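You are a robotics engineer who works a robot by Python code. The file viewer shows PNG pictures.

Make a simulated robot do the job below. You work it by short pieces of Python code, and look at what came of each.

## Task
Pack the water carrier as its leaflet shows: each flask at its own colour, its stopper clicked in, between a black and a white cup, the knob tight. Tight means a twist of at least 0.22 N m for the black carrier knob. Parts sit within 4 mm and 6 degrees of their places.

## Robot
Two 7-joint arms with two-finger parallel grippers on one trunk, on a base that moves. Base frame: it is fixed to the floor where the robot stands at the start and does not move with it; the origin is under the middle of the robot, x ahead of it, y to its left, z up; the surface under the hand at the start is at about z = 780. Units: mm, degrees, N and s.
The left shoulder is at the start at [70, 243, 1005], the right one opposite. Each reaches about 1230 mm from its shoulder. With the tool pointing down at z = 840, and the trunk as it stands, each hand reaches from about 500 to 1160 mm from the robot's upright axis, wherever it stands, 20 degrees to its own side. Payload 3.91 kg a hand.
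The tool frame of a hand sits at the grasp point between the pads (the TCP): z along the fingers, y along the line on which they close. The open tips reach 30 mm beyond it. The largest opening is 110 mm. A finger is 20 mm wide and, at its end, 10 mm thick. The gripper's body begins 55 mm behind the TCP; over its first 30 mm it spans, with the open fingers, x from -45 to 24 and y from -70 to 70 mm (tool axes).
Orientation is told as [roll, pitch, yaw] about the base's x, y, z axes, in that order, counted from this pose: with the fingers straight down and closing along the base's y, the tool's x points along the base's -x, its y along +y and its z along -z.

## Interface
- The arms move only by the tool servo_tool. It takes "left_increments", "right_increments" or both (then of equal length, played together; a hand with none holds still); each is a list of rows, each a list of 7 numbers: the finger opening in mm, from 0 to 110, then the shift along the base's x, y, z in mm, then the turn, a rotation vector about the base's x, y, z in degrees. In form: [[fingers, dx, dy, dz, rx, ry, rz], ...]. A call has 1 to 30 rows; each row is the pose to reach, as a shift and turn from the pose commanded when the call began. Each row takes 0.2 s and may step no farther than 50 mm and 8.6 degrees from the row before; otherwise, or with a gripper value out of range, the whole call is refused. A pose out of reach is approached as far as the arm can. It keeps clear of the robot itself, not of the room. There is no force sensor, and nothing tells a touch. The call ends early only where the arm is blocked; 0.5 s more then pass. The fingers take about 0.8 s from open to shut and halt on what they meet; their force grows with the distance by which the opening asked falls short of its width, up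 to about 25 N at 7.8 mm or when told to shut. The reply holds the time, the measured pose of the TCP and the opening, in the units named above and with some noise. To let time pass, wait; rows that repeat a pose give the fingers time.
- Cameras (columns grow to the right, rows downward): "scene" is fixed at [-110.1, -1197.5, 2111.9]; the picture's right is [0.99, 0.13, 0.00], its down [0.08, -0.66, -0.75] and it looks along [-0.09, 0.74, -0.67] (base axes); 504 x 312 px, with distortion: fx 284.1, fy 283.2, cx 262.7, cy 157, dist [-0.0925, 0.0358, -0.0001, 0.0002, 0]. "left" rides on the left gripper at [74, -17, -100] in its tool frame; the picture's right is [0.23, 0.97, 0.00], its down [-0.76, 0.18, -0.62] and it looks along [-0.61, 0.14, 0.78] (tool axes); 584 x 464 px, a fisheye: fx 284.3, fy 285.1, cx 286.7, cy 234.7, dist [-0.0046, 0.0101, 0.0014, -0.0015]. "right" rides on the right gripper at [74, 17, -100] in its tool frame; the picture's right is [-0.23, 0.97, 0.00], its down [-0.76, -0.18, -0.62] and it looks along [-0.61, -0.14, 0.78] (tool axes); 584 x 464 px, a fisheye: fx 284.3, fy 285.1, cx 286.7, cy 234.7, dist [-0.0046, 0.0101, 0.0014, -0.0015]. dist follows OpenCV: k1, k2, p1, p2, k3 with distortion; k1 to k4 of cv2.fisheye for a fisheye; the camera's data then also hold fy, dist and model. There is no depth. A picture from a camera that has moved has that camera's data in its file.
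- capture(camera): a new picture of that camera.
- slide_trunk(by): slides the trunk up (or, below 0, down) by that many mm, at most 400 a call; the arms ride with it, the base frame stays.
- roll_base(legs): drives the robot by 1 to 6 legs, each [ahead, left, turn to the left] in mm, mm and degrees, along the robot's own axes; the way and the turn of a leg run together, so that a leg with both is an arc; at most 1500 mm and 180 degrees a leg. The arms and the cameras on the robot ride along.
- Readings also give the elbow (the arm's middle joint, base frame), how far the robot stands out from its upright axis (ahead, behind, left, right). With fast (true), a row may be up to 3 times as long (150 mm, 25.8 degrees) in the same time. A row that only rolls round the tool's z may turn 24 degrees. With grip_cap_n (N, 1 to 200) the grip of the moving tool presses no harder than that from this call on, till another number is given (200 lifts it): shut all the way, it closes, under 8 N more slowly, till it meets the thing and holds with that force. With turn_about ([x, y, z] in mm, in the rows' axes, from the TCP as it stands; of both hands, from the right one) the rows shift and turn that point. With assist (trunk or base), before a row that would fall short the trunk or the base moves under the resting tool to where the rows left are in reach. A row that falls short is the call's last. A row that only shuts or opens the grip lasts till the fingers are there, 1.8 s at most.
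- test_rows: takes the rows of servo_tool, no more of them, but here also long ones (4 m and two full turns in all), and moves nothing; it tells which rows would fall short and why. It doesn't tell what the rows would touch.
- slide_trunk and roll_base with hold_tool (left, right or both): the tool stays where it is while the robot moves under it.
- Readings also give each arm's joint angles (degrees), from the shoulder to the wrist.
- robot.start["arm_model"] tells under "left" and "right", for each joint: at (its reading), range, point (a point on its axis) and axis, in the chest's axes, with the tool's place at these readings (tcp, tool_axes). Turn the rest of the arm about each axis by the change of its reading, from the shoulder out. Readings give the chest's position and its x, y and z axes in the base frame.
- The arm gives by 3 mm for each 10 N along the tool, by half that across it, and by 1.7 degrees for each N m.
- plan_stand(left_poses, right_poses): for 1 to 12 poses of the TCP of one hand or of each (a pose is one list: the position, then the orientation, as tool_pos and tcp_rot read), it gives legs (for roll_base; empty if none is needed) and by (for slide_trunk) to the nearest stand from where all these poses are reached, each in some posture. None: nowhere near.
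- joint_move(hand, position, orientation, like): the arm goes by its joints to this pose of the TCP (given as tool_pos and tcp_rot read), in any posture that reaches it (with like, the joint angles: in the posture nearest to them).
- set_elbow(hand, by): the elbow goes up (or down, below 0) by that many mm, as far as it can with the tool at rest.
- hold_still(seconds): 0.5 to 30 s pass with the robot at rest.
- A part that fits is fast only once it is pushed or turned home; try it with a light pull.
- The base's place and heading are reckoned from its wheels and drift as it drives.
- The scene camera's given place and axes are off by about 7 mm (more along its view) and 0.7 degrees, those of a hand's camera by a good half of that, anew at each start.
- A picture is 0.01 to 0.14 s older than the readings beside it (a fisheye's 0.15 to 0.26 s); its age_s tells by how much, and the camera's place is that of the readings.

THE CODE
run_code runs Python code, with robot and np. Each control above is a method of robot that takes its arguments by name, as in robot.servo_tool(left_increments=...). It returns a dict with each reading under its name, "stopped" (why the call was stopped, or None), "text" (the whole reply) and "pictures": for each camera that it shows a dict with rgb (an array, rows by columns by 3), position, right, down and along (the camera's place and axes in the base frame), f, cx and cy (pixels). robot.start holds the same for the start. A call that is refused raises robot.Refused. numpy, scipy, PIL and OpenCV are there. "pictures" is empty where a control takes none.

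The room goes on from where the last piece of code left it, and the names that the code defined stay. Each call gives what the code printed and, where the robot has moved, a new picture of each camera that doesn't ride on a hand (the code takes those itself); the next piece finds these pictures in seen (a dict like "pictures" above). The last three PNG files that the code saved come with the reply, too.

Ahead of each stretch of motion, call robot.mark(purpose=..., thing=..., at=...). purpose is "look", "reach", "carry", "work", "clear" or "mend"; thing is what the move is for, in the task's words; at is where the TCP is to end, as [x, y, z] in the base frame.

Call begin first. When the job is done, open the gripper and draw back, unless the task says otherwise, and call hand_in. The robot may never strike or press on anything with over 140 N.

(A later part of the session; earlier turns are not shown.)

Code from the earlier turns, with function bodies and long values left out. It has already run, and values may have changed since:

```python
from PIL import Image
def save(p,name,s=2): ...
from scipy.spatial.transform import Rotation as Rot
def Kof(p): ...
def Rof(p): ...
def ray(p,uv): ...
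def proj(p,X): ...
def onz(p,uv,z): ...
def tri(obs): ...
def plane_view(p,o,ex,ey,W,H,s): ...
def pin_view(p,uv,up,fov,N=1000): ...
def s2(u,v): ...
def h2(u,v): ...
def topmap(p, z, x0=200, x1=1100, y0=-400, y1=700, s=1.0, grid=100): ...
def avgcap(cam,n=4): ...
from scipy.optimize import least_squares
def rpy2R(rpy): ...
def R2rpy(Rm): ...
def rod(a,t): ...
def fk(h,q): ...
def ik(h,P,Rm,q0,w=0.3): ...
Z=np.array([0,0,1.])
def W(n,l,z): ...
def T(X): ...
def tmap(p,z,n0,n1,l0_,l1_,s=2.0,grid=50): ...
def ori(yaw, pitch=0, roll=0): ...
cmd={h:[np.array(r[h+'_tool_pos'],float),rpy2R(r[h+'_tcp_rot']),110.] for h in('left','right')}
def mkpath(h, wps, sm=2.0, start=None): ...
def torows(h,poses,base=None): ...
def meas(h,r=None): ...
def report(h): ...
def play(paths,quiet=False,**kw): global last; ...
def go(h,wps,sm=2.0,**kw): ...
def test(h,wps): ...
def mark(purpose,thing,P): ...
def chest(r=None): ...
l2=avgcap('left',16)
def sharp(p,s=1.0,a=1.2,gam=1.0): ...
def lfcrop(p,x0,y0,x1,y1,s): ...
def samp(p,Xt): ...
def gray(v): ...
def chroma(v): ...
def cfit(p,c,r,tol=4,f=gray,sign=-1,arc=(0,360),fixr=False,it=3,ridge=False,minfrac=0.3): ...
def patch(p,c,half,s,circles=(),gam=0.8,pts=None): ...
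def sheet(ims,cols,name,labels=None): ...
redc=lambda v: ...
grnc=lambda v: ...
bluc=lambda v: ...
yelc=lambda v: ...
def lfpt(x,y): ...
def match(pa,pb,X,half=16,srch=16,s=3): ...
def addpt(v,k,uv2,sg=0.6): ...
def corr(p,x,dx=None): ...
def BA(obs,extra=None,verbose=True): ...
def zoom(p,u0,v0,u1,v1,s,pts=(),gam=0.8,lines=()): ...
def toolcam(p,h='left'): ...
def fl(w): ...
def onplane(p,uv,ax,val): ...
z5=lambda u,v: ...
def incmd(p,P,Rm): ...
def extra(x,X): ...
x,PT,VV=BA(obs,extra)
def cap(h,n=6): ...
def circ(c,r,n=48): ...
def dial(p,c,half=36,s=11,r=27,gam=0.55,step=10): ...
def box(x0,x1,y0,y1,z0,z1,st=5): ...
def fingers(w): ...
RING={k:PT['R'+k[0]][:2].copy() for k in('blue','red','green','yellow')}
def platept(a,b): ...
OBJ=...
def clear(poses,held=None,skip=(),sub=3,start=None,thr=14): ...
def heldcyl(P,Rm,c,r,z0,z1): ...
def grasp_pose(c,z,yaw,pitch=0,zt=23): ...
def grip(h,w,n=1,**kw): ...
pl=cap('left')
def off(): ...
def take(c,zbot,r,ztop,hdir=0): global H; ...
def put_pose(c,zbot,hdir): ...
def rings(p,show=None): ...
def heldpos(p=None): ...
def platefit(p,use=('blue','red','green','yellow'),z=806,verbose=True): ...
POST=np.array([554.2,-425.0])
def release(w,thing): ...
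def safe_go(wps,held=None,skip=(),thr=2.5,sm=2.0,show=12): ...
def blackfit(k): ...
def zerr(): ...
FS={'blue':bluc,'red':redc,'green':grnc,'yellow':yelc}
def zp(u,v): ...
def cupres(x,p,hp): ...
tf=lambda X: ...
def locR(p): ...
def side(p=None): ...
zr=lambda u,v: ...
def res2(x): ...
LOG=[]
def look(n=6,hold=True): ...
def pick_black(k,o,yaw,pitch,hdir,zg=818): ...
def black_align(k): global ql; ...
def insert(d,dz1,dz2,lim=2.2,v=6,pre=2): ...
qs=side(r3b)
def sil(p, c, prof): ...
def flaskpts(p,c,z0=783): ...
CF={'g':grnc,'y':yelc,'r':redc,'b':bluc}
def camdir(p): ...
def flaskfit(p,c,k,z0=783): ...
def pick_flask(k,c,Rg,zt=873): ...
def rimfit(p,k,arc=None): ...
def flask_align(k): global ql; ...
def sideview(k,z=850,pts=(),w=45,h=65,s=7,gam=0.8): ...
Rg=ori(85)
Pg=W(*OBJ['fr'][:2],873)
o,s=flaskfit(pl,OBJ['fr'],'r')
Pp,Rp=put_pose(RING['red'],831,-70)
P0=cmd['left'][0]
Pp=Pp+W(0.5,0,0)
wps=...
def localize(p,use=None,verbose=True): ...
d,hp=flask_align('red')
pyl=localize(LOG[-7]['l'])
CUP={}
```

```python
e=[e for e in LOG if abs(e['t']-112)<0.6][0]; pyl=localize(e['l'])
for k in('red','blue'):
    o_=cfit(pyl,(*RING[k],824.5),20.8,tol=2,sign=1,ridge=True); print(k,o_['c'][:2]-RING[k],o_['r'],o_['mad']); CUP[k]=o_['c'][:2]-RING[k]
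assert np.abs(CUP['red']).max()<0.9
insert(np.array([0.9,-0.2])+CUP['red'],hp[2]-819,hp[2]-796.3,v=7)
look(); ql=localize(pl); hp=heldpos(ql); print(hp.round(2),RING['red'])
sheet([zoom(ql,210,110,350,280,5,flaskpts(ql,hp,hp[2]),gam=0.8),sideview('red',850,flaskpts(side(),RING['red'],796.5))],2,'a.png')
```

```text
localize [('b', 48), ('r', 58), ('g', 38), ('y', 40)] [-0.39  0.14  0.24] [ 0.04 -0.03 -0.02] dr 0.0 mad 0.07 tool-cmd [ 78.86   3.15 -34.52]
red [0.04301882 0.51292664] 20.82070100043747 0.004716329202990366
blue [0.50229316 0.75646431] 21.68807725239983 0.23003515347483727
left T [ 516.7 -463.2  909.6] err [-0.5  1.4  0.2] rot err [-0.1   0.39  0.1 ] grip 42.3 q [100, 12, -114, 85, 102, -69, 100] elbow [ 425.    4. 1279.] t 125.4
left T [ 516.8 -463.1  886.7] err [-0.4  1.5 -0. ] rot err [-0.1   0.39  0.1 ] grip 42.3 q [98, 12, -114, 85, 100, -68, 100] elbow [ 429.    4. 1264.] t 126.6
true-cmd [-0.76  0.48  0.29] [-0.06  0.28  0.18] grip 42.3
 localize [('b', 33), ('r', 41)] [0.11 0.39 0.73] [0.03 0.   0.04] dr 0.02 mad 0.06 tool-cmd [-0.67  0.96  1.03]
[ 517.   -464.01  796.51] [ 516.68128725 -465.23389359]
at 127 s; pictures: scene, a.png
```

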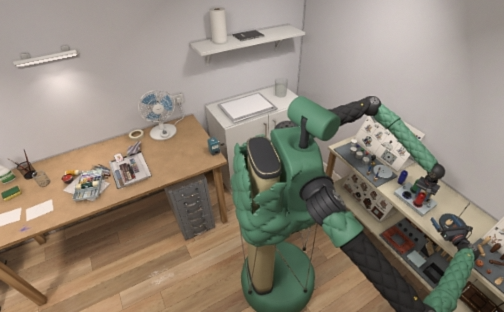

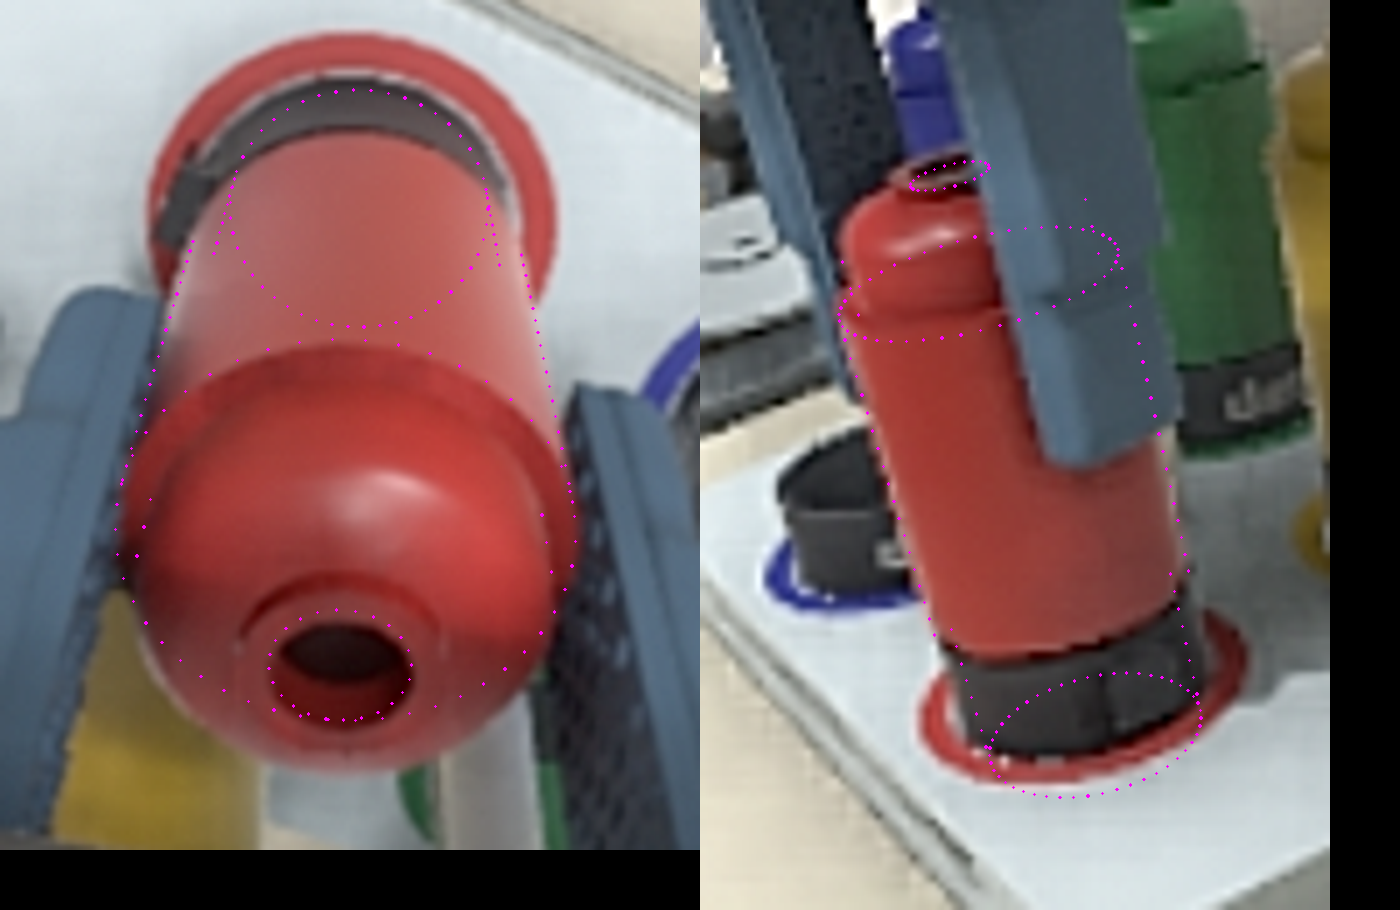

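```python
release(55,'red flask'); OBJ['Fr']=[*RING['red'],21.7,899]
P0=cmd['left'][0]; Rg=ori(-15); Pg=W(*OBJ['fb'][:2],873)
mark('reach','blue flask',Pg)
wps=[(P0+W(0,0,45),None,None,25),(P0+W(-5,15,88),None,None,35),(W(560,-350,978),ori(-5),None),(Pg+W(0,-4,75),Rg,None,35),(Pg+50*Z,Rg,None,25)]
safe_go(wps,sm=1.5,show=20)
look(); save(pl,'l.png')
o,s=flaskfit(pl,OBJ['fb'],'b')
sheet([zoom(pl,210,100,350,270,5,flaskpts(pl,o['c'])),sideview('red',860,flaskpts(side(),RING['red'],796.5),w=60,h=75,s=6)],2,'a.png')
```

```text
grip 55.3
11 rows {('body', 'stud'): (17.3, 0), ('fing', 'Fr'): (3.9, 2), ('fing', 'stud'): (19.6, 5), ('fing', 'fb'): (8.9, 10)}
left T [ 593.3 -280.9  923.3] err [-0.  -0.4  0.3] rot err [ 0.41 -0.01 -0.2 ] grip 55.3 q [101, 30, -115, 92, 99, -70, 59] elbow [ 417.  168. 1281.] t 130.5
true-cmd [2.55 1.07 1.1 ] [ 0.31 -0.16 -0.18] grip 55.3
hole [ 594.35 -280.79] 5.92 0.0 shoulder [ 593.96 -280.69] 0.09
at 131 s; pictures: scene, l.png, a.png
```

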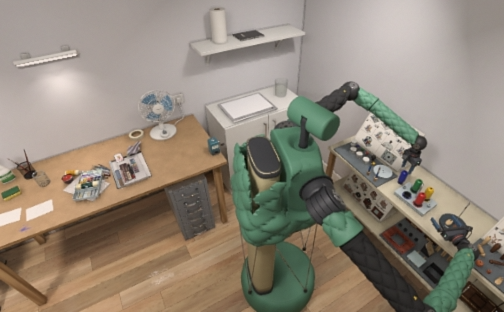

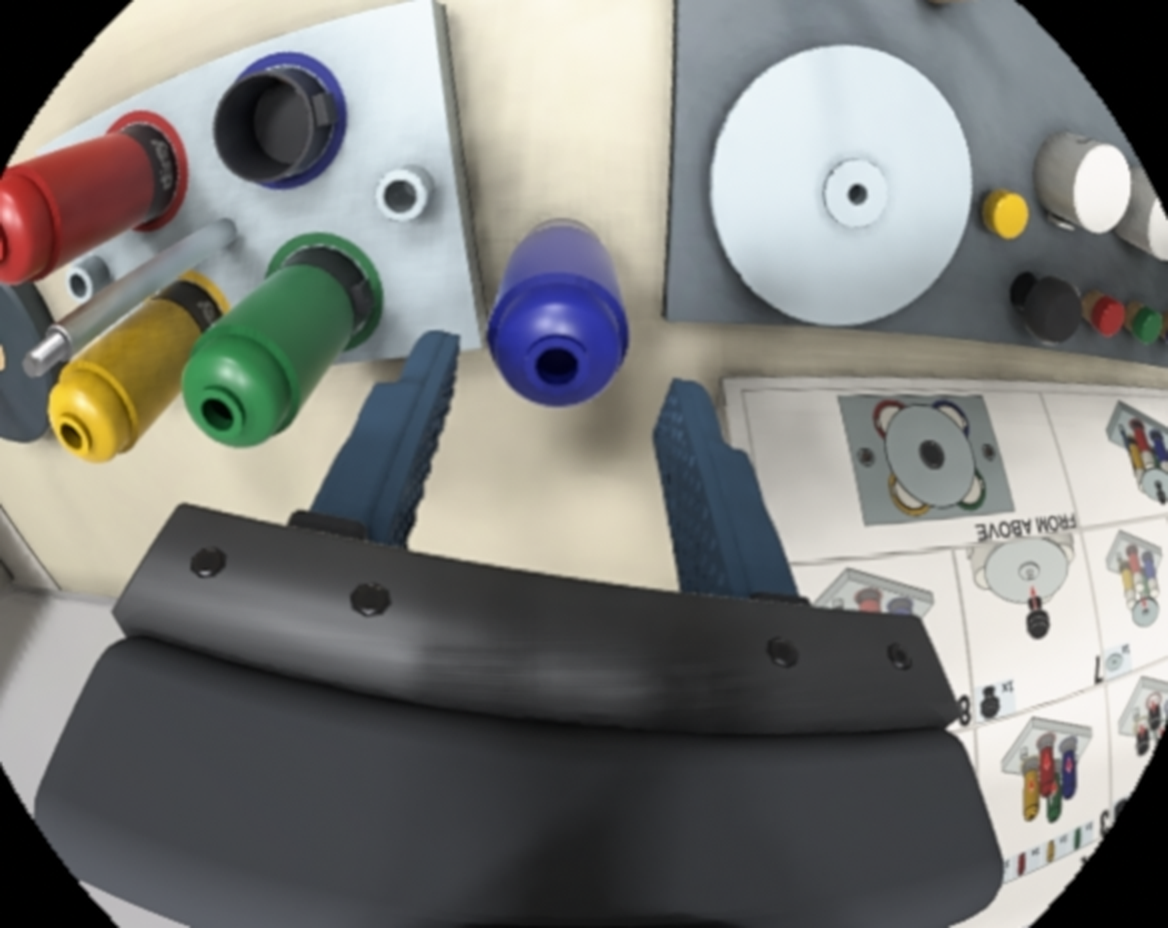

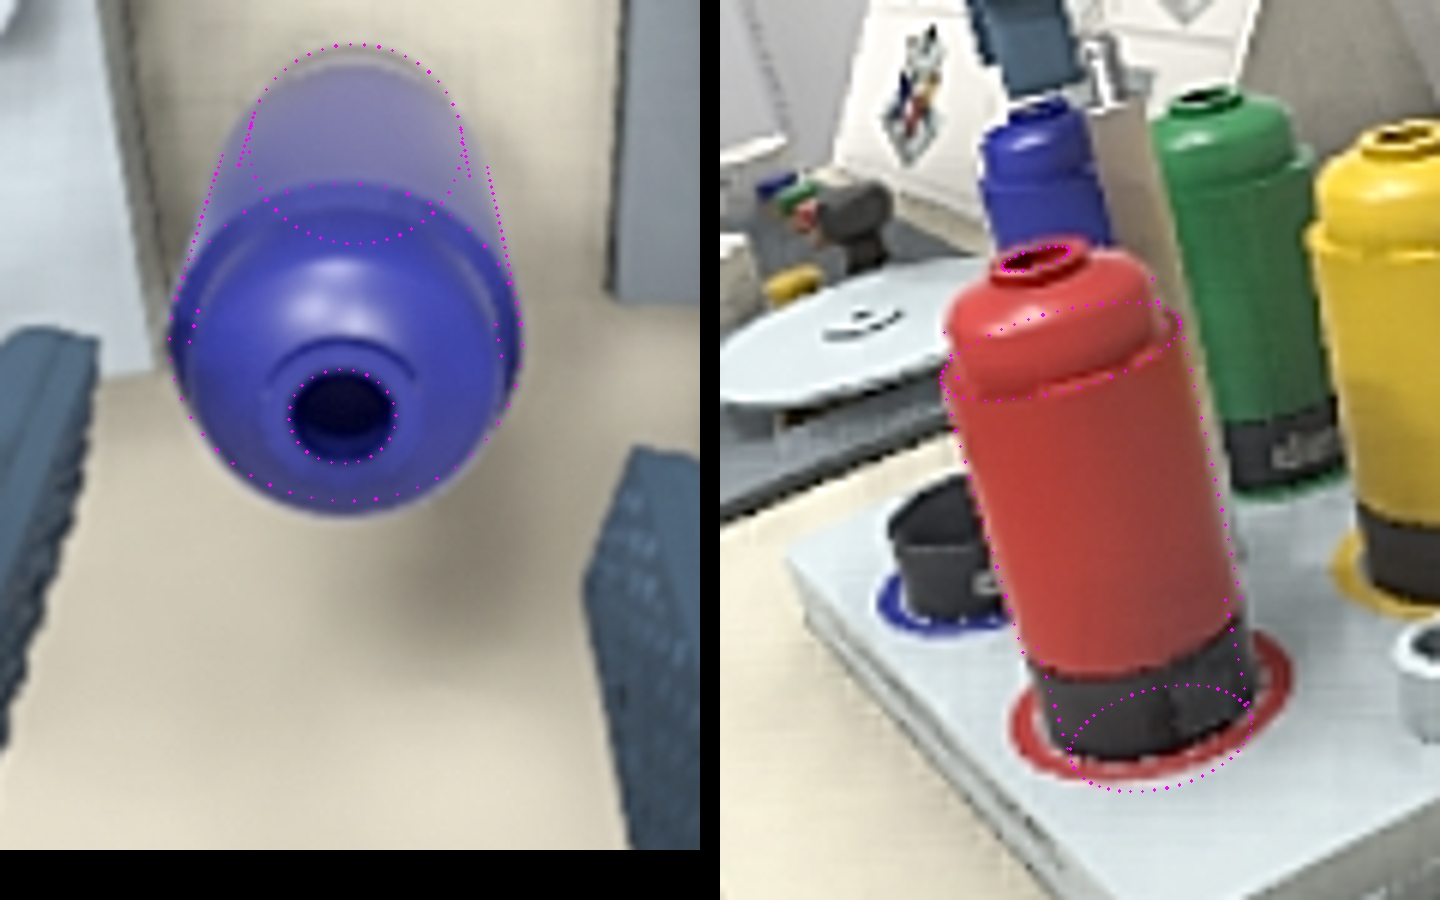

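```python
cc=pick_flask('b',(o['c']+s['c'])/2,Rg)
Pp,Rp=put_pose(RING['blue'],831,-25); P0=cmd['left'][0]; Pp=Pp+W(0.7,0,0)
wps=[(P0+W(0,0,28),None,None,20),(P0+W(-35,-8,66),None,None,35),(Pp+W(0,30,24),Rp,None,35),(Pp+W(0,0,14),Rp,None,20),(Pp,Rp,None,12)]
mark('carry','blue flask',Pp-34*Z)
safe_go(wps,H['cyl'],sm=1.5,show=20); look()
d,hp=flask_align('blue'); save(pl,'l.png')
e=[e for e in LOG if abs(e['t']-101)<0.6][0]; pgr=localize(e['l'])
o_=cfit(pgr,(*RING['blue'],824.5),20.8,tol=2,sign=1,ridge=True); print(o_['c'][:2]-RING['blue'],o_['r'],o_['mad'])
```

```text
left T [ 590.7 -280.9  873.9] err [-1.   0.4  0.9] rot err [ 0.32  0.02 -0.2 ] grip 55.3 q [98, 29, -116, 91, 96, -68, 60] elbow [ 427.  161. 1254.] t 132.3
true-cmd [ 1.19 -0.14  1.81] [ 0.28 -0.17 -0.15] grip 55.3
hole [ 592.24 -280.45] 5.91 0.0 shoulder [ 592.26 -280.55] 0.09
grip 42.3
true-cmd [0.08 0.19 1.18] [-0.07 -0.06 -0.15] grip 42.3
hole [ 592.41 -281.41] 6.0 0.01 shoulder [ 591.73 -281.51] 0.09
in hand [-0.2  -0.17 91.18]
10 rows {('held', 'kb'): (6.0, 9)}
left T [ 514.3 -385.7  922.4] err [-0.3  1.6  0.2] rot err [-0.05 -0.22  0.3 ] grip 42.3 q [99, 21, -112, 94, 97, -71, 46] elbow [ 429.   91. 1275.] t 136.2
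true-cmd [-1.08 -0.84  0.68] [ 0.01 -0.23  0.12] grip 42.3
 localize [('b', 41), ('r', 31), ('g', 12)] [ 0.38  0.06 -0.01] [ 0.   -0.01  0.18] dr 0.01 mad 0.07 tool-cmd [-0.57 -0.57  0.67]
d [-0.5   0.54] z 831.7
foot edge [-0.69 -0.56  0.  ] 0.1
hole [ 514.42 -388.28] 6.03 0.0 shoulder [ 513.83 -388.08] 0.09
top [-0.05 -0.26] [-0.64 -0.05]
 localize [('b', 51), ('r', 35), ('g', 41), ('y', 40)] [-0.15  0.66  0.51] [ 0.07  0.01 -0.05] dr 0.02 mad 0.08 tool-cmd [ 77.83   2.37 -34.65]
[ 0.5105552  -0.29165758] 21.202680199671754 0.21611449997286059
at 137 s; pictures: scene, a.png, l.png
```

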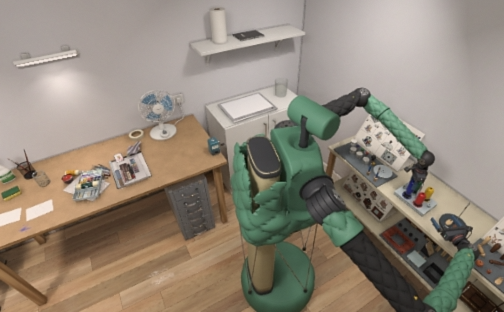

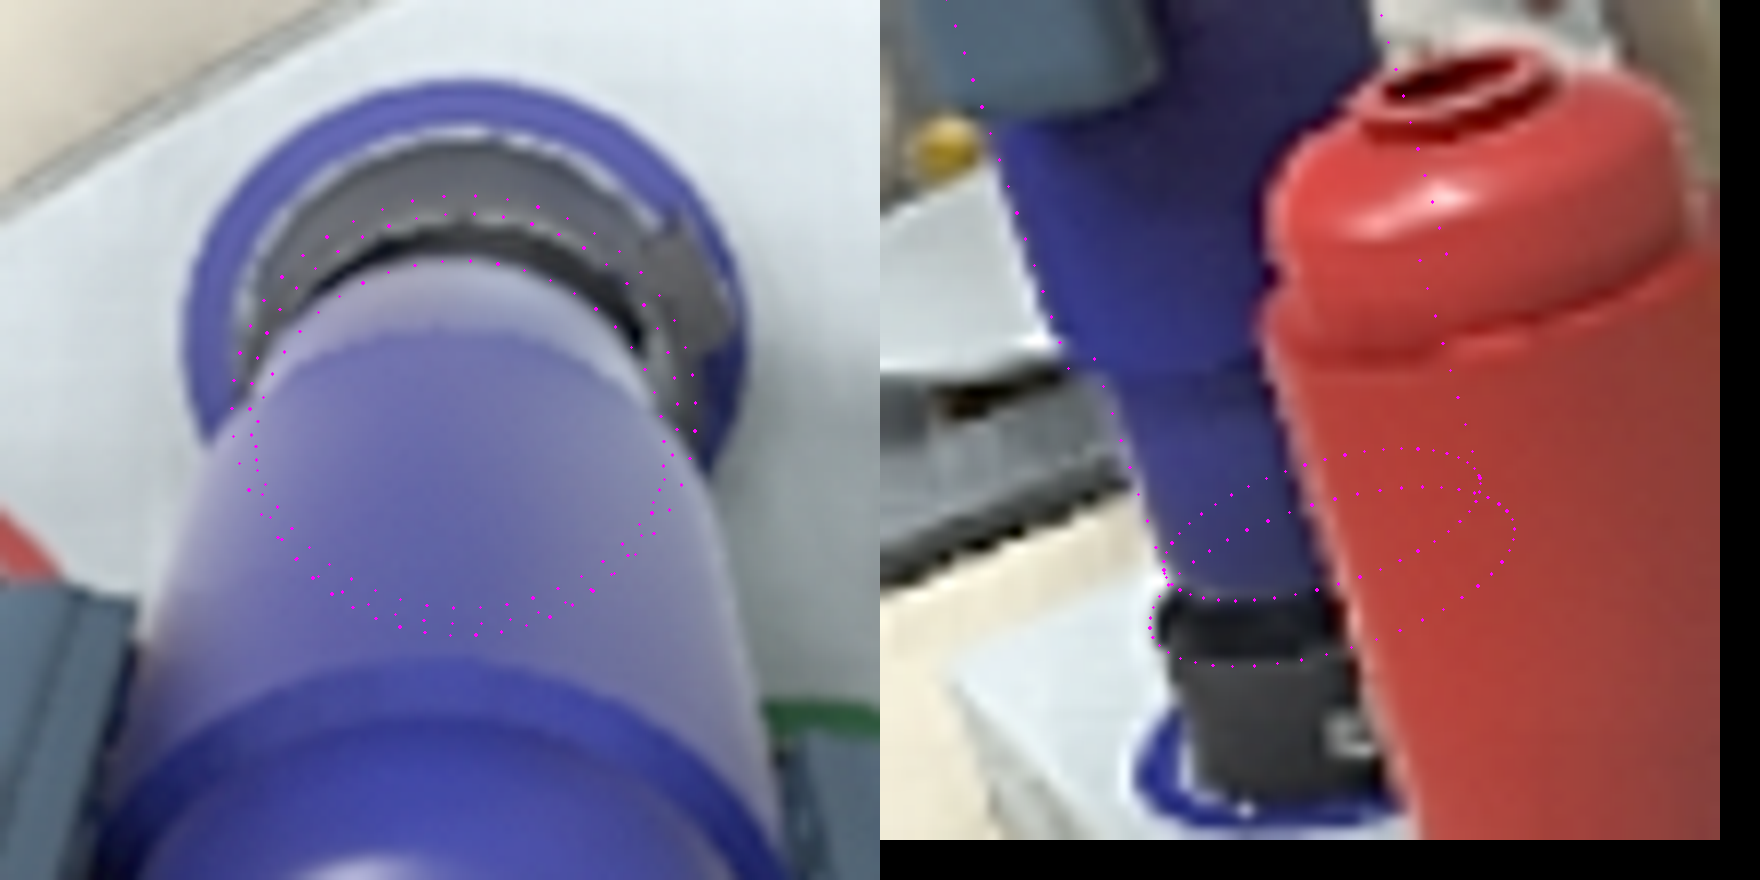

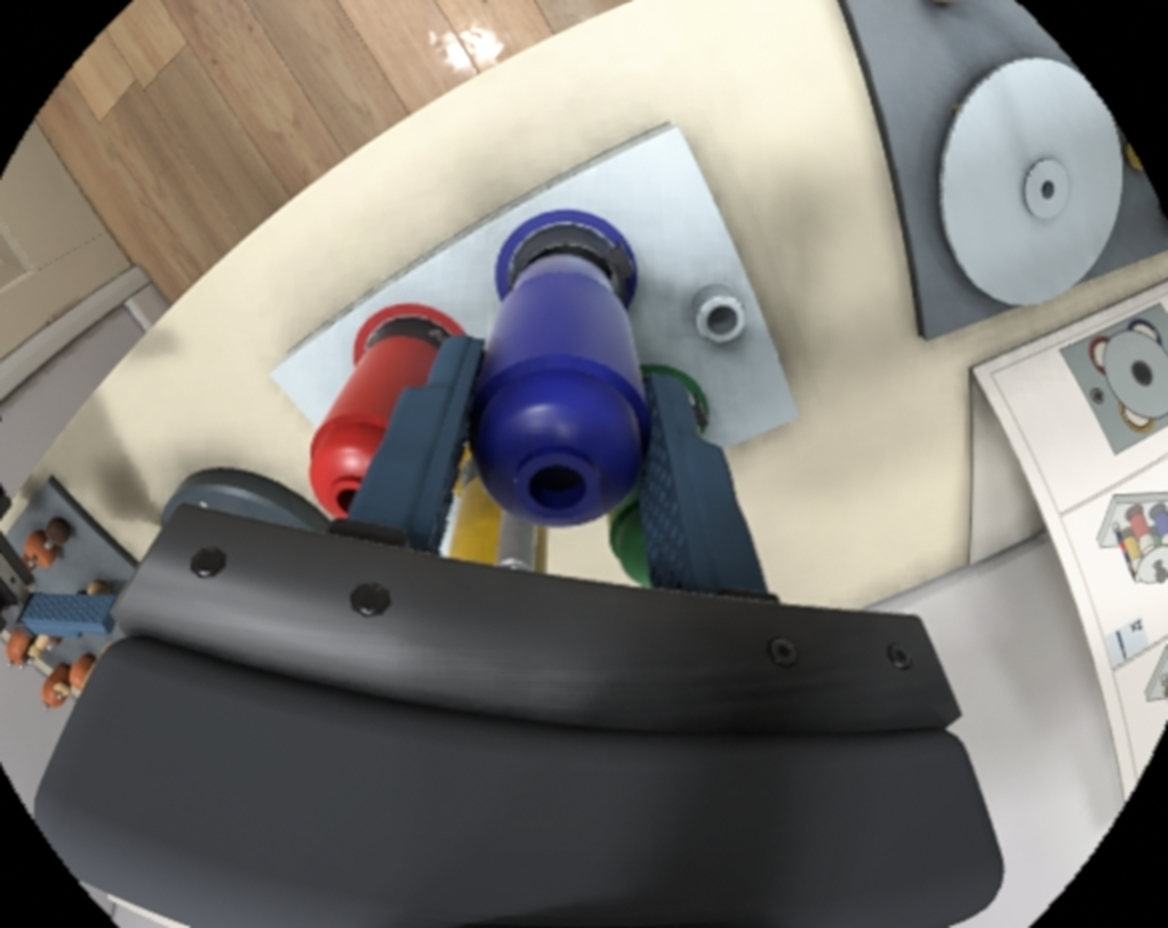

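```python
insert(np.array([0.1,0.6]),hp[2]-819,hp[2]-795.8,v=7)
look(); ql=localize(pl); hp=heldpos(ql); print(hp.round(2),RING['blue'])
sheet([zoom(ql,210,110,350,280,5,flaskpts(ql,hp,hp[2]),gam=0.8),sideview('blue',850,flaskpts(side(),RING['blue'],796.5))],2,'a.png')
p131=[e for e in LOG if abs(e['t']-131)<0.6][0]['l']; p76=[e for e in LOG if abs(e['t']-76)<0.6][0]['l']
sheet([zoom(VV['l2'],370,0,520,60,10),zoom(p131,470,80,584,185,8)],1,'b.png')
sheet([zoom(qs,195,75,275,135,14,gam=0.7),zoom(p76,0,235,70,345,8,gam=0.6)],2,'c.png')
```

```text
left T [ 514.6 -385.5  910.2] err [-0.1  1.1  0.7] rot err [-0.05 -0.22  0.3 ] grip 42.3 q [99, 21, -112, 94, 97, -70, 46] elbow [ 432.   86. 1271.] t 137.8
left T [ 513.4 -386.1  886.7] err [-1.3  0.5  0.4] rot err [-0.05 -0.22  0.3 ] grip 42.3 q [97, 21, -113, 93, 95, -69, 46] elbow [ 432.   85. 1256.] t 138.9
true-cmd [-0.64 -0.03  0.69] [ 0.05 -0.19  0.29] grip 42.3
 localize [('b', 41), ('r', 29), ('y', 11)] [ 0.44 -0.38 -0.01] [ 0.03 -0.    0.06] dr -0.03 mad 0.1 tool-cmd [-0.16 -0.28  0.65]
[ 514.91 -387.03  795.78] [ 513.96610641 -387.48128725]
at 139 s; pictures: scene, a.png, b.png
```

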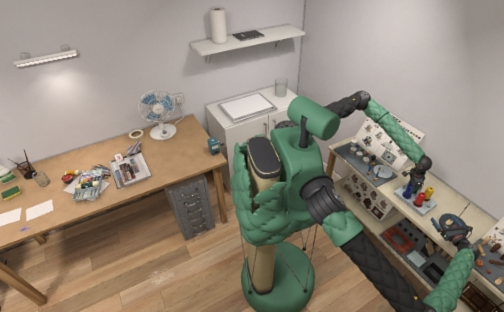

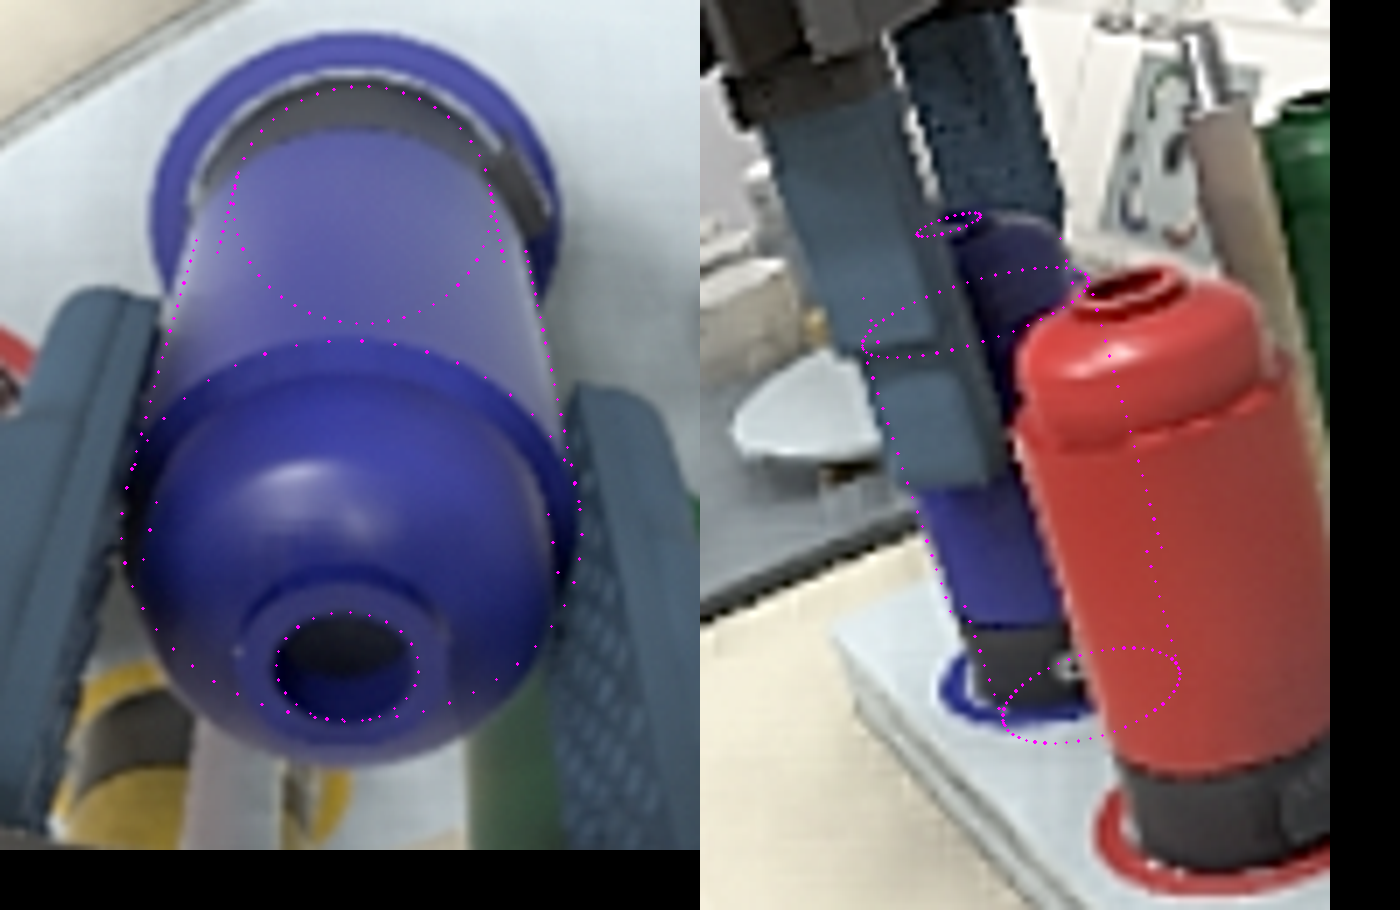

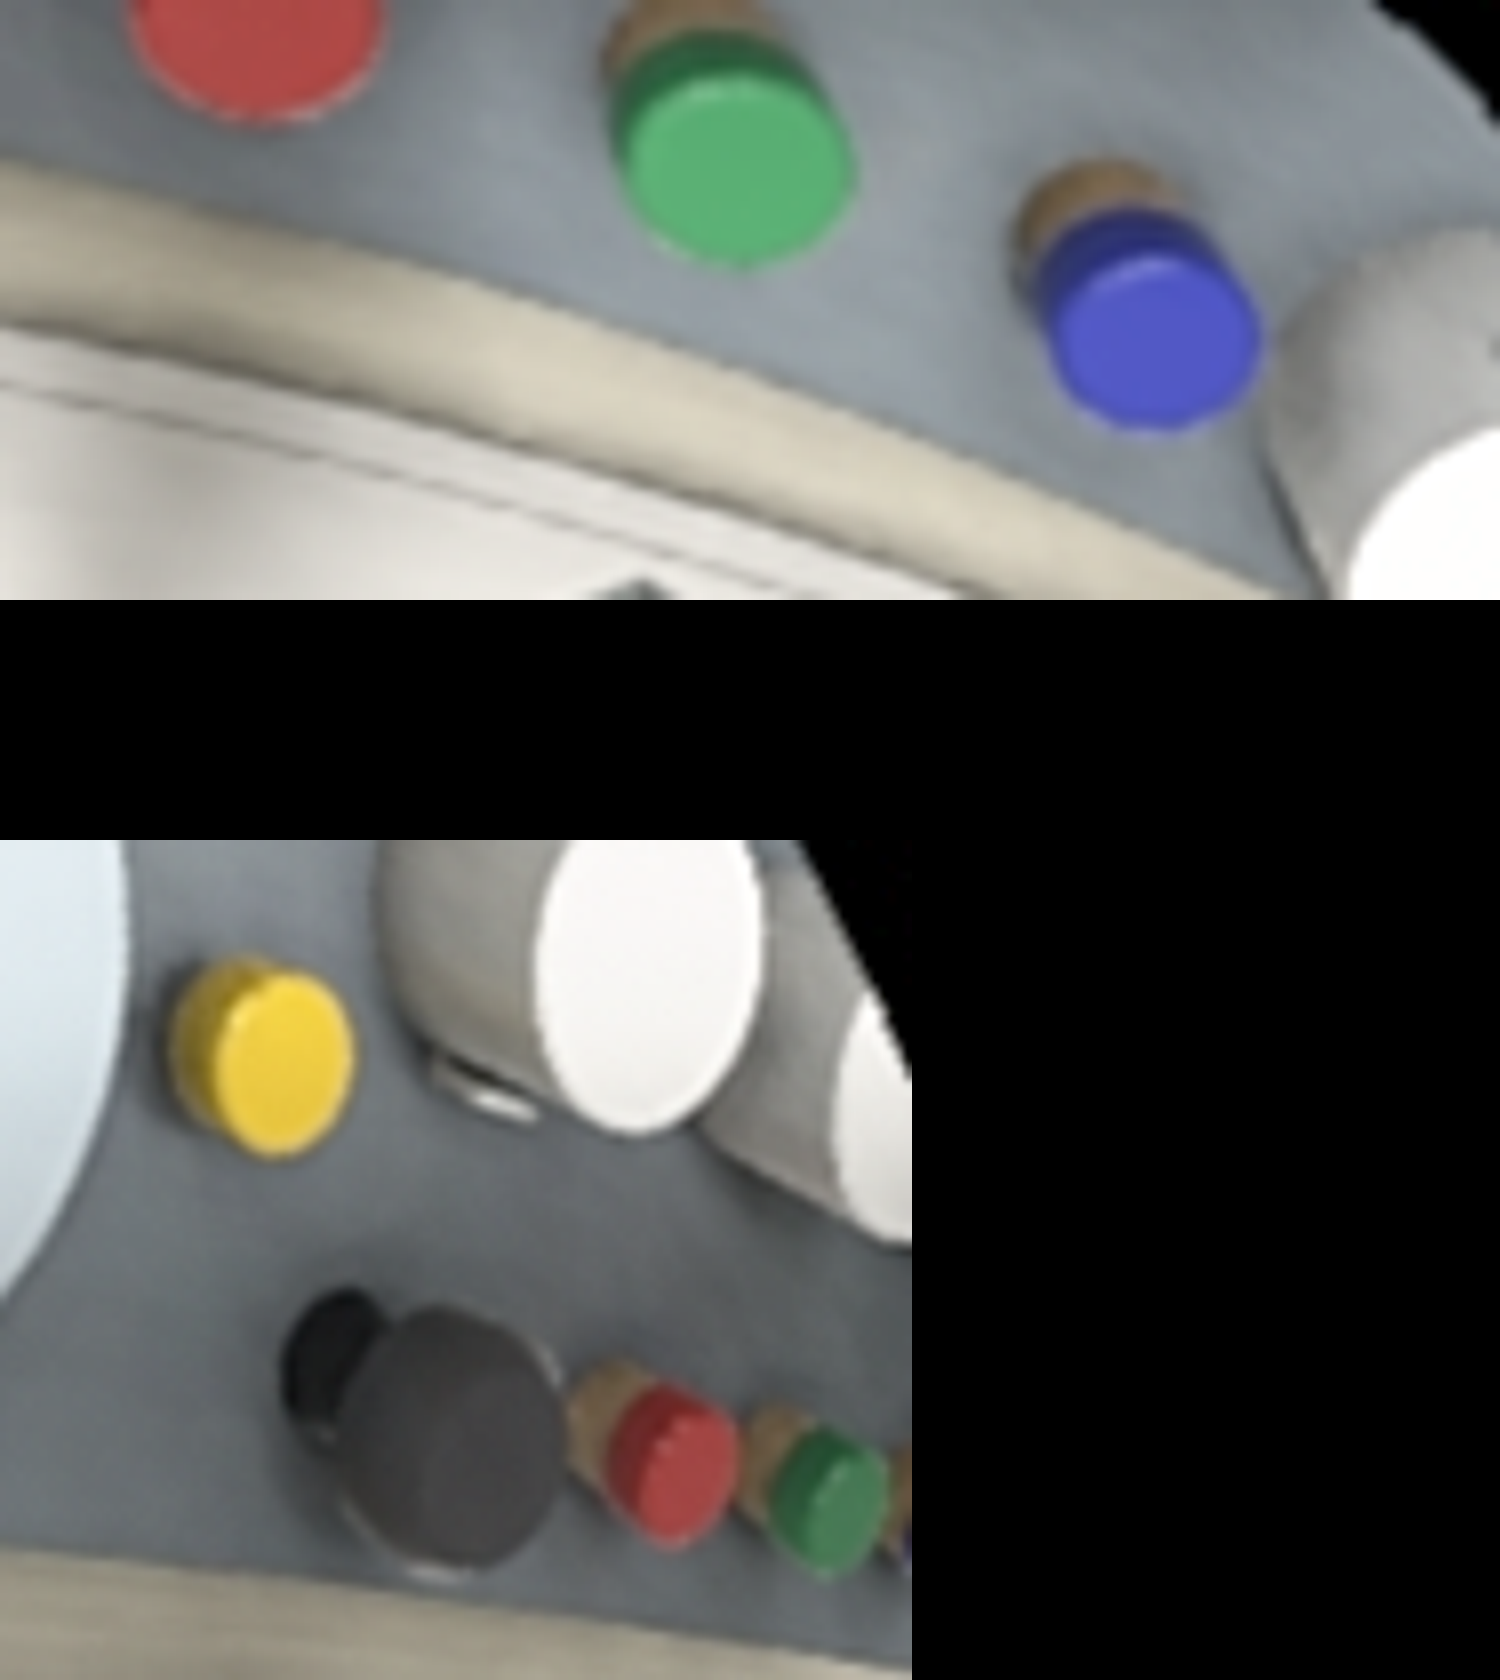

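View /workdir/runs/start0/c.png

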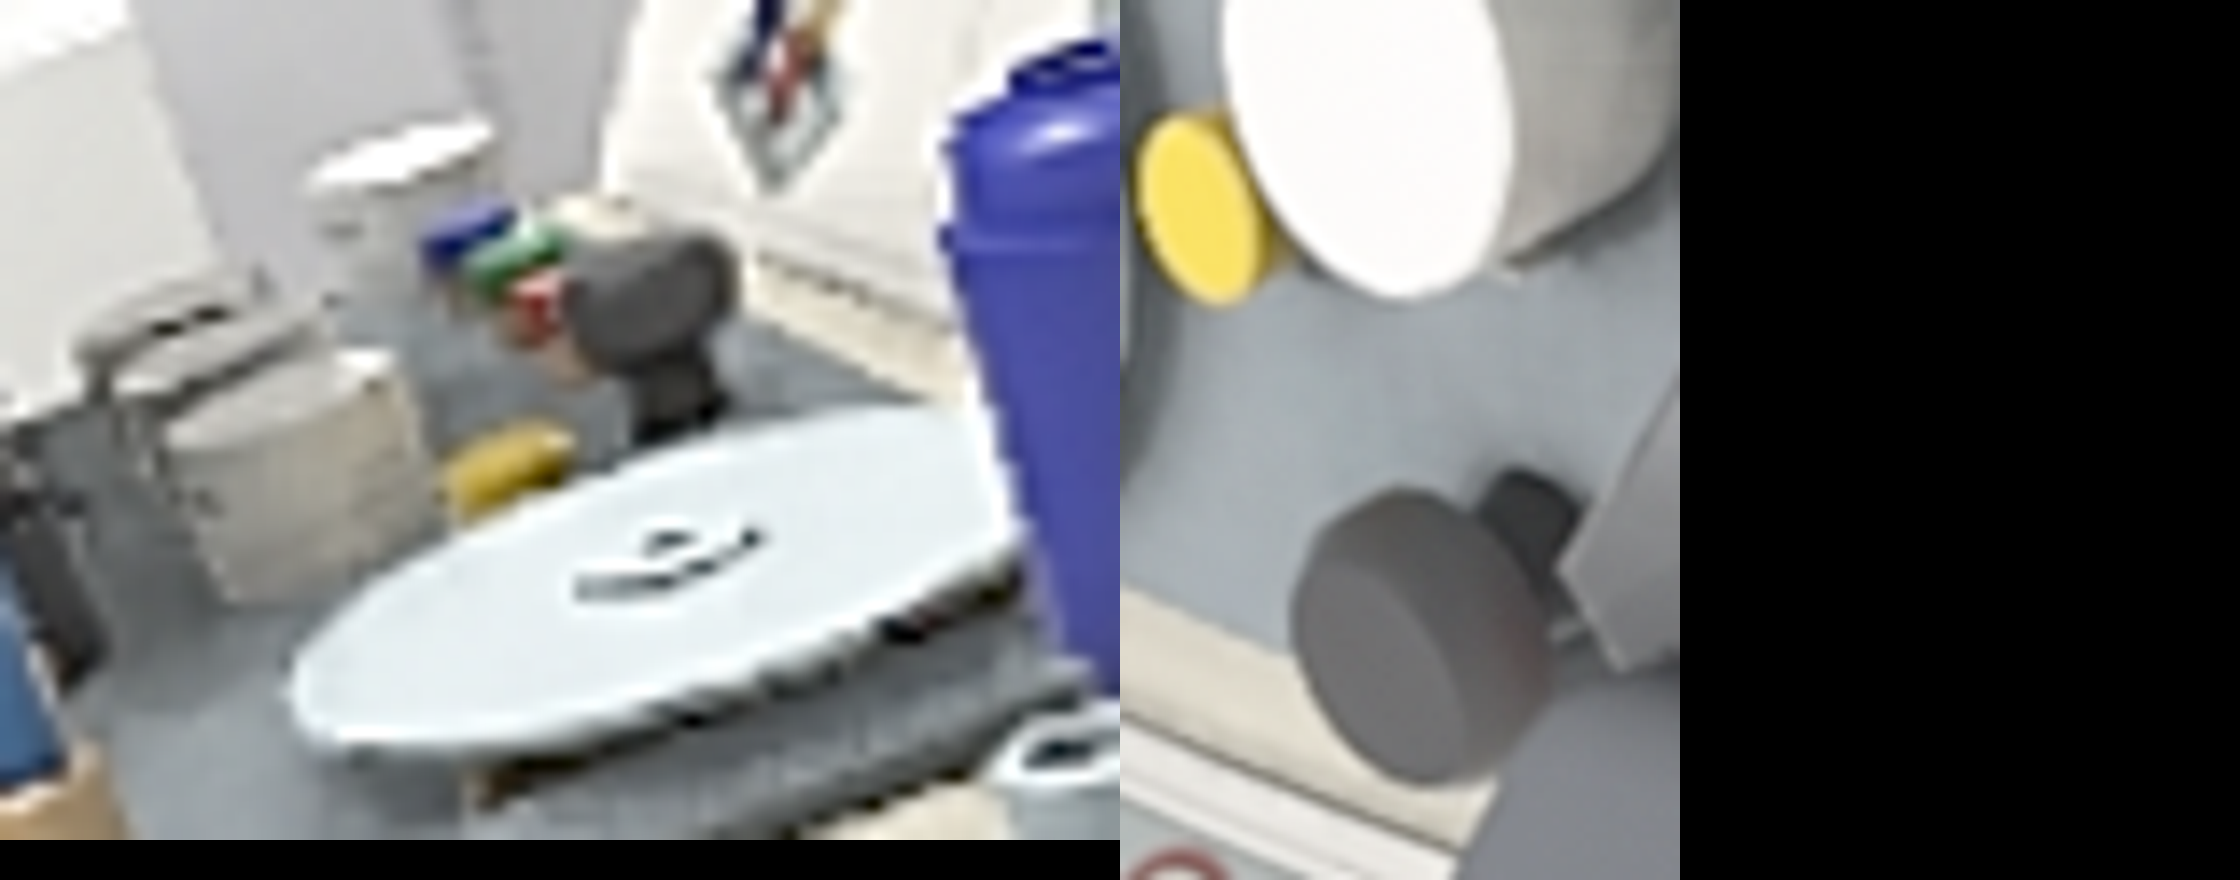

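```python
def multi(views,c,r,f,sign=-1,arcs=None,tol=2.5):
    ob=[];rs=[]
    for i,p in enumerate(views):
        o=cfit(p,c,r,tol=tol,f=f,sign=sign,arc=arcs[i] if arcs else (0,360)); ob.append((p,o['uv'])); rs.append((round(o['r'],1),round(o['mad'],2)))
    X,e=tri(ob); print(T(X).round(1),rs,e); return T(X)
for k,c in(('y',(551.8,-73.5,806)),('r',(594,27,811)),('g',(594.7,73,811))):
    print(k); multi([VV['l0'],p131]+([VV['l2']] if k=='g' else []),c,10.8,gray,-1)
def stpts(c,zt,hh=8.5): return circ([*c[:2],zt],11,24)+circ([*c[:2],zt-hh],11,24)
sheet([zoom(p131,480,85,530,130,16,stpts(OBJ['sy'],806)),zoom(p131,530,135,584,180,16,stpts(OBJ['sr'],811)+stpts(OBJ['sg'],811)),zoom(VV['l2'],420,0,470,45,16,stpts(OBJ['sg'],811)),Image.fromarray(lfcrop(sharp(l2,1,1.3,1.2),1140,140,1300,200,18))],2,'a.png')
```

```text
y
[552.8 -74.  808.3] [(np.float64(10.8), np.float64(0.1)), (np.float64(11.1), np.float64(0.1))] [array([0.2, 0.7]), array([ 0.5, -0.9])]
r
[595.2  26.6 810.8] [(np.float64(9.4), np.float64(0.1)), (np.float64(11.4), np.float64(0.19))] [array([0.2, 1. ]), array([ 0.7, -1. ])]
g
[595.5  72.5 810.4] [(np.float64(9.5), np.float64(0.1)), (np.float64(11.4), np.float64(0.29)), (np.float64(9.3), np.float64(0.19))] [array([0.4, 0.6]), array([ 0.6, -1.6]), array([-0.7,  1. ])]
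at 139 s; pictures: a.png
```

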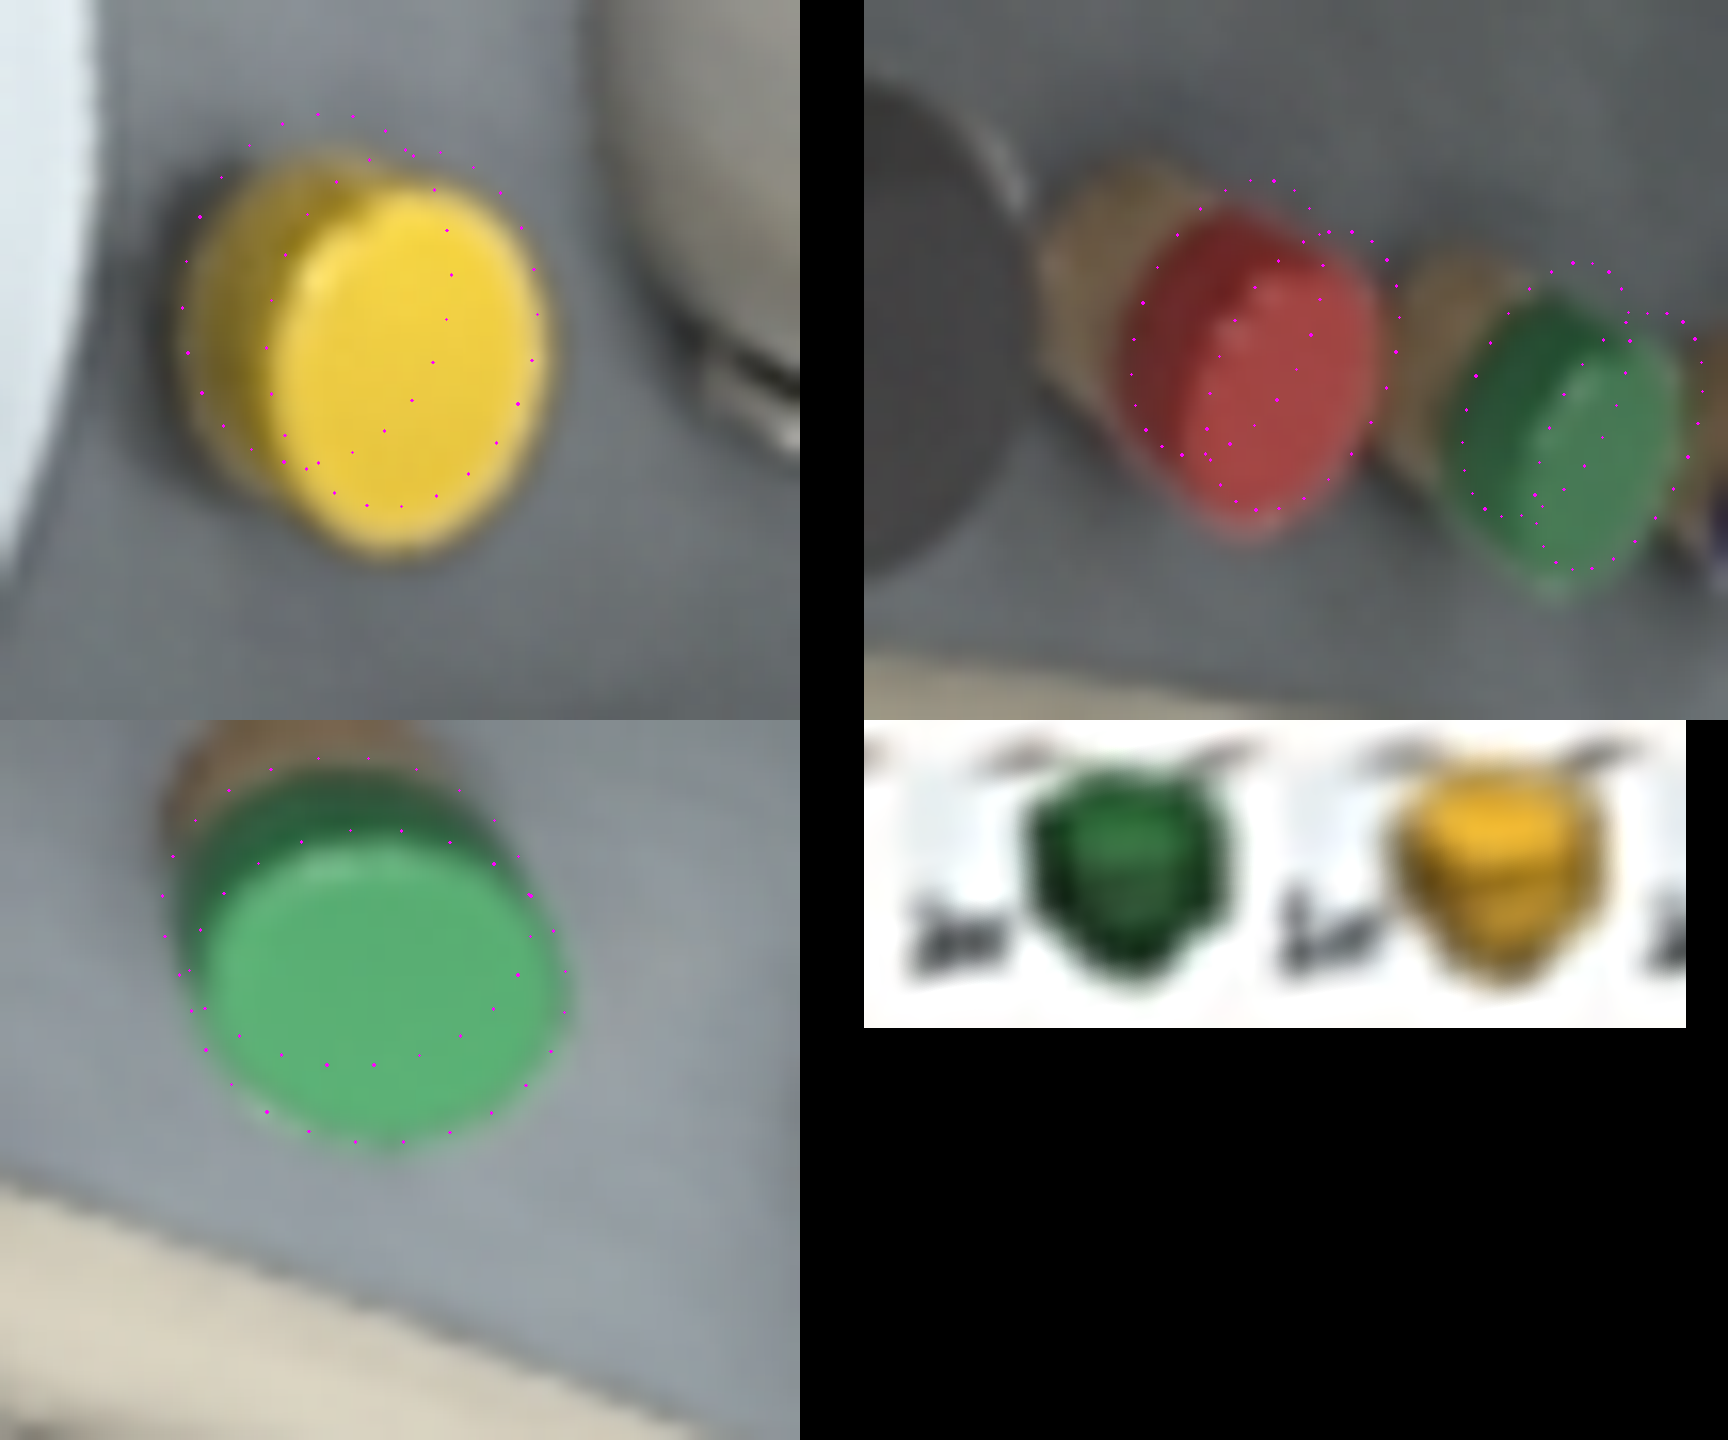

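```python
release(55,'blue flask'); OBJ['Fb']=[*RING['blue'],21.7,899]
OBJ['disc'][3]=805; OBJ['disc'][:2]=[554,-159]; OBJ['boss']=[554,-159,14,808.5]
for k in('sg','sr','sb'): OBJ[k][2:]=[10.8,811]
OBJ['sy']=[551.5,-73.8,10.8,807.5]; OBJ['knob']=[595,-27,18,832]
P0=cmd['left'][0]; Rg=ori(-25); Pg=W(*OBJ['sg'][:2],811-7+30)
mark('reach','green stopper',Pg)
wps=[(P0+W(0,0,45),None,None,25),(P0+W(5,20,80),None,None,35),(W(550,-200,975),Rg,45),(Pg+W(-10,-25,95),Rg,32),(Pg+55*Z,Rg,32,40),(Pg+24*Z,Rg,32,22)]
safe_go(wps,sm=1.8,show=20)
look(); save(pl,'l.png')
def stfit(p,c,k,z):
    a=camdir(p); o=cfit(p,(*c[:2],z-0.5),10.7,tol=2.5,f=CF[k],sign=-1,arc=(a+80,a+290),fixr=True)
    o2=cfit(p,(*o['c'][:2],z-8),10.7,tol=2,f=CF[k],sign=-1,arc=(a-70,a+90),fixr=True)
    print('top',o['c'][:2].round(2),round(o['mad'],2),'under',o2['c'][:2].round(2),round(o2['mad'],2)); return o,o2
o,o2=stfit(pl,OBJ['sg'],'g',811)
sheet([zoom(pl,240,150,320,230,10,stpts(o['c'],811,8)),sideview(POST,860,sum([flaskpts(side(),RING[k],796.3) for k in RING],[]),w=75,h=75,s=6)],2,'a.png')
```

```text
grip 55.4
17 rows {('body', 'stud'): (17.6, 0), ('fing', 'Fb'): (1.4, 2), ('fing', 'sg'): (17.8, 16), ('fing', 'sb'): (18.4, 16), ('fing', 'sr'): (18.6, 16)}
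Traceback (most recent call last):
  File "code65", line 9, in <module>
    safe_go(wps,sm=1.8,show=20)
    ~~~~~~~^^^^^^^^^^^^^^^^^^^^
  File "code30", line 11, in safe_go
    if cl and min(v[0] for v in cl.values())<thr: raise RuntimeError('too close')
                                                  ^^^^^^^^^^^^^^^^^^^^^^^^^^^^^^^
RuntimeError: too close
at 140 s; pictures: scene
```

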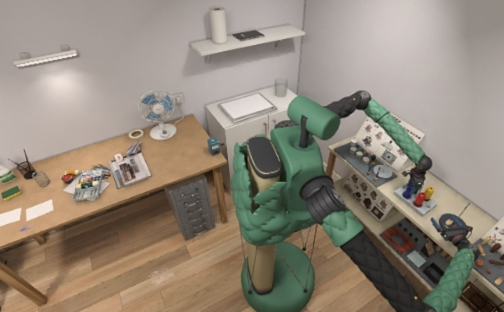

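```python
wps=[(P0+W(0,0,56),None,None,28),(P0+W(5,20,85),None,None,35),(W(550,-200,978),Rg,45),(Pg+W(-10,-25,95),Rg,32),(Pg+55*Z,Rg,32,40),(Pg+24*Z,Rg,32,22)]
safe_go(wps,sm=1.8,show=20)
look(); save(pl,'l.png')
def stfit(p,c,k,z):
    a=camdir(p); o=cfit(p,(*c[:2],z-0.5),10.7,tol=2.5,f=CF[k],sign=-1,arc=(a+80,a+290),fixr=True)
    o2=cfit(p,(*o['c'][:2],z-8),10.7,tol=2,f=CF[k],sign=-1,arc=(a-70,a+90),fixr=True)
    print('top',o['c'][:2].round(2),round(o['mad'],2),'under',o2['c'][:2].round(2),round(o2['mad'],2)); return o,o2
o,o2=stfit(pl,OBJ['sg'],'g',811)
sheet([zoom(pl,240,140,320,220,10,stpts(o['c'],811,8)),sideview(POST,860,sum([flaskpts(side(),RING[k],796.3) for k in RING],[]),w=75,h=75,s=6)],2,'a.png')
```

```text
17 rows {('body', 'stud'): (17.9, 0), ('fing', 'Fb'): (3.1, 2), ('fing', 'sg'): (17.8, 16), ('fing', 'sb'): (18.4, 16), ('fing', 'sr'): (18.6, 16)}
left T [595.   72.1 857.7] err [ 0.3 -0.8 -0.3] rot err [-0.09  0.04  0.2 ] grip 32.1 q [101, 61, -121, 102, 90, -67, 30] elbow [ 292.  432. 1243.] t 144.8
true-cmd [ 0.55  0.05 -0.04] [-0.15 -0.1   0.25] grip 32.1
top [595.93  74.12] 0.1 under [595.61  74.11] 0.2
at 145 s; pictures: scene, l.png, a.png
```

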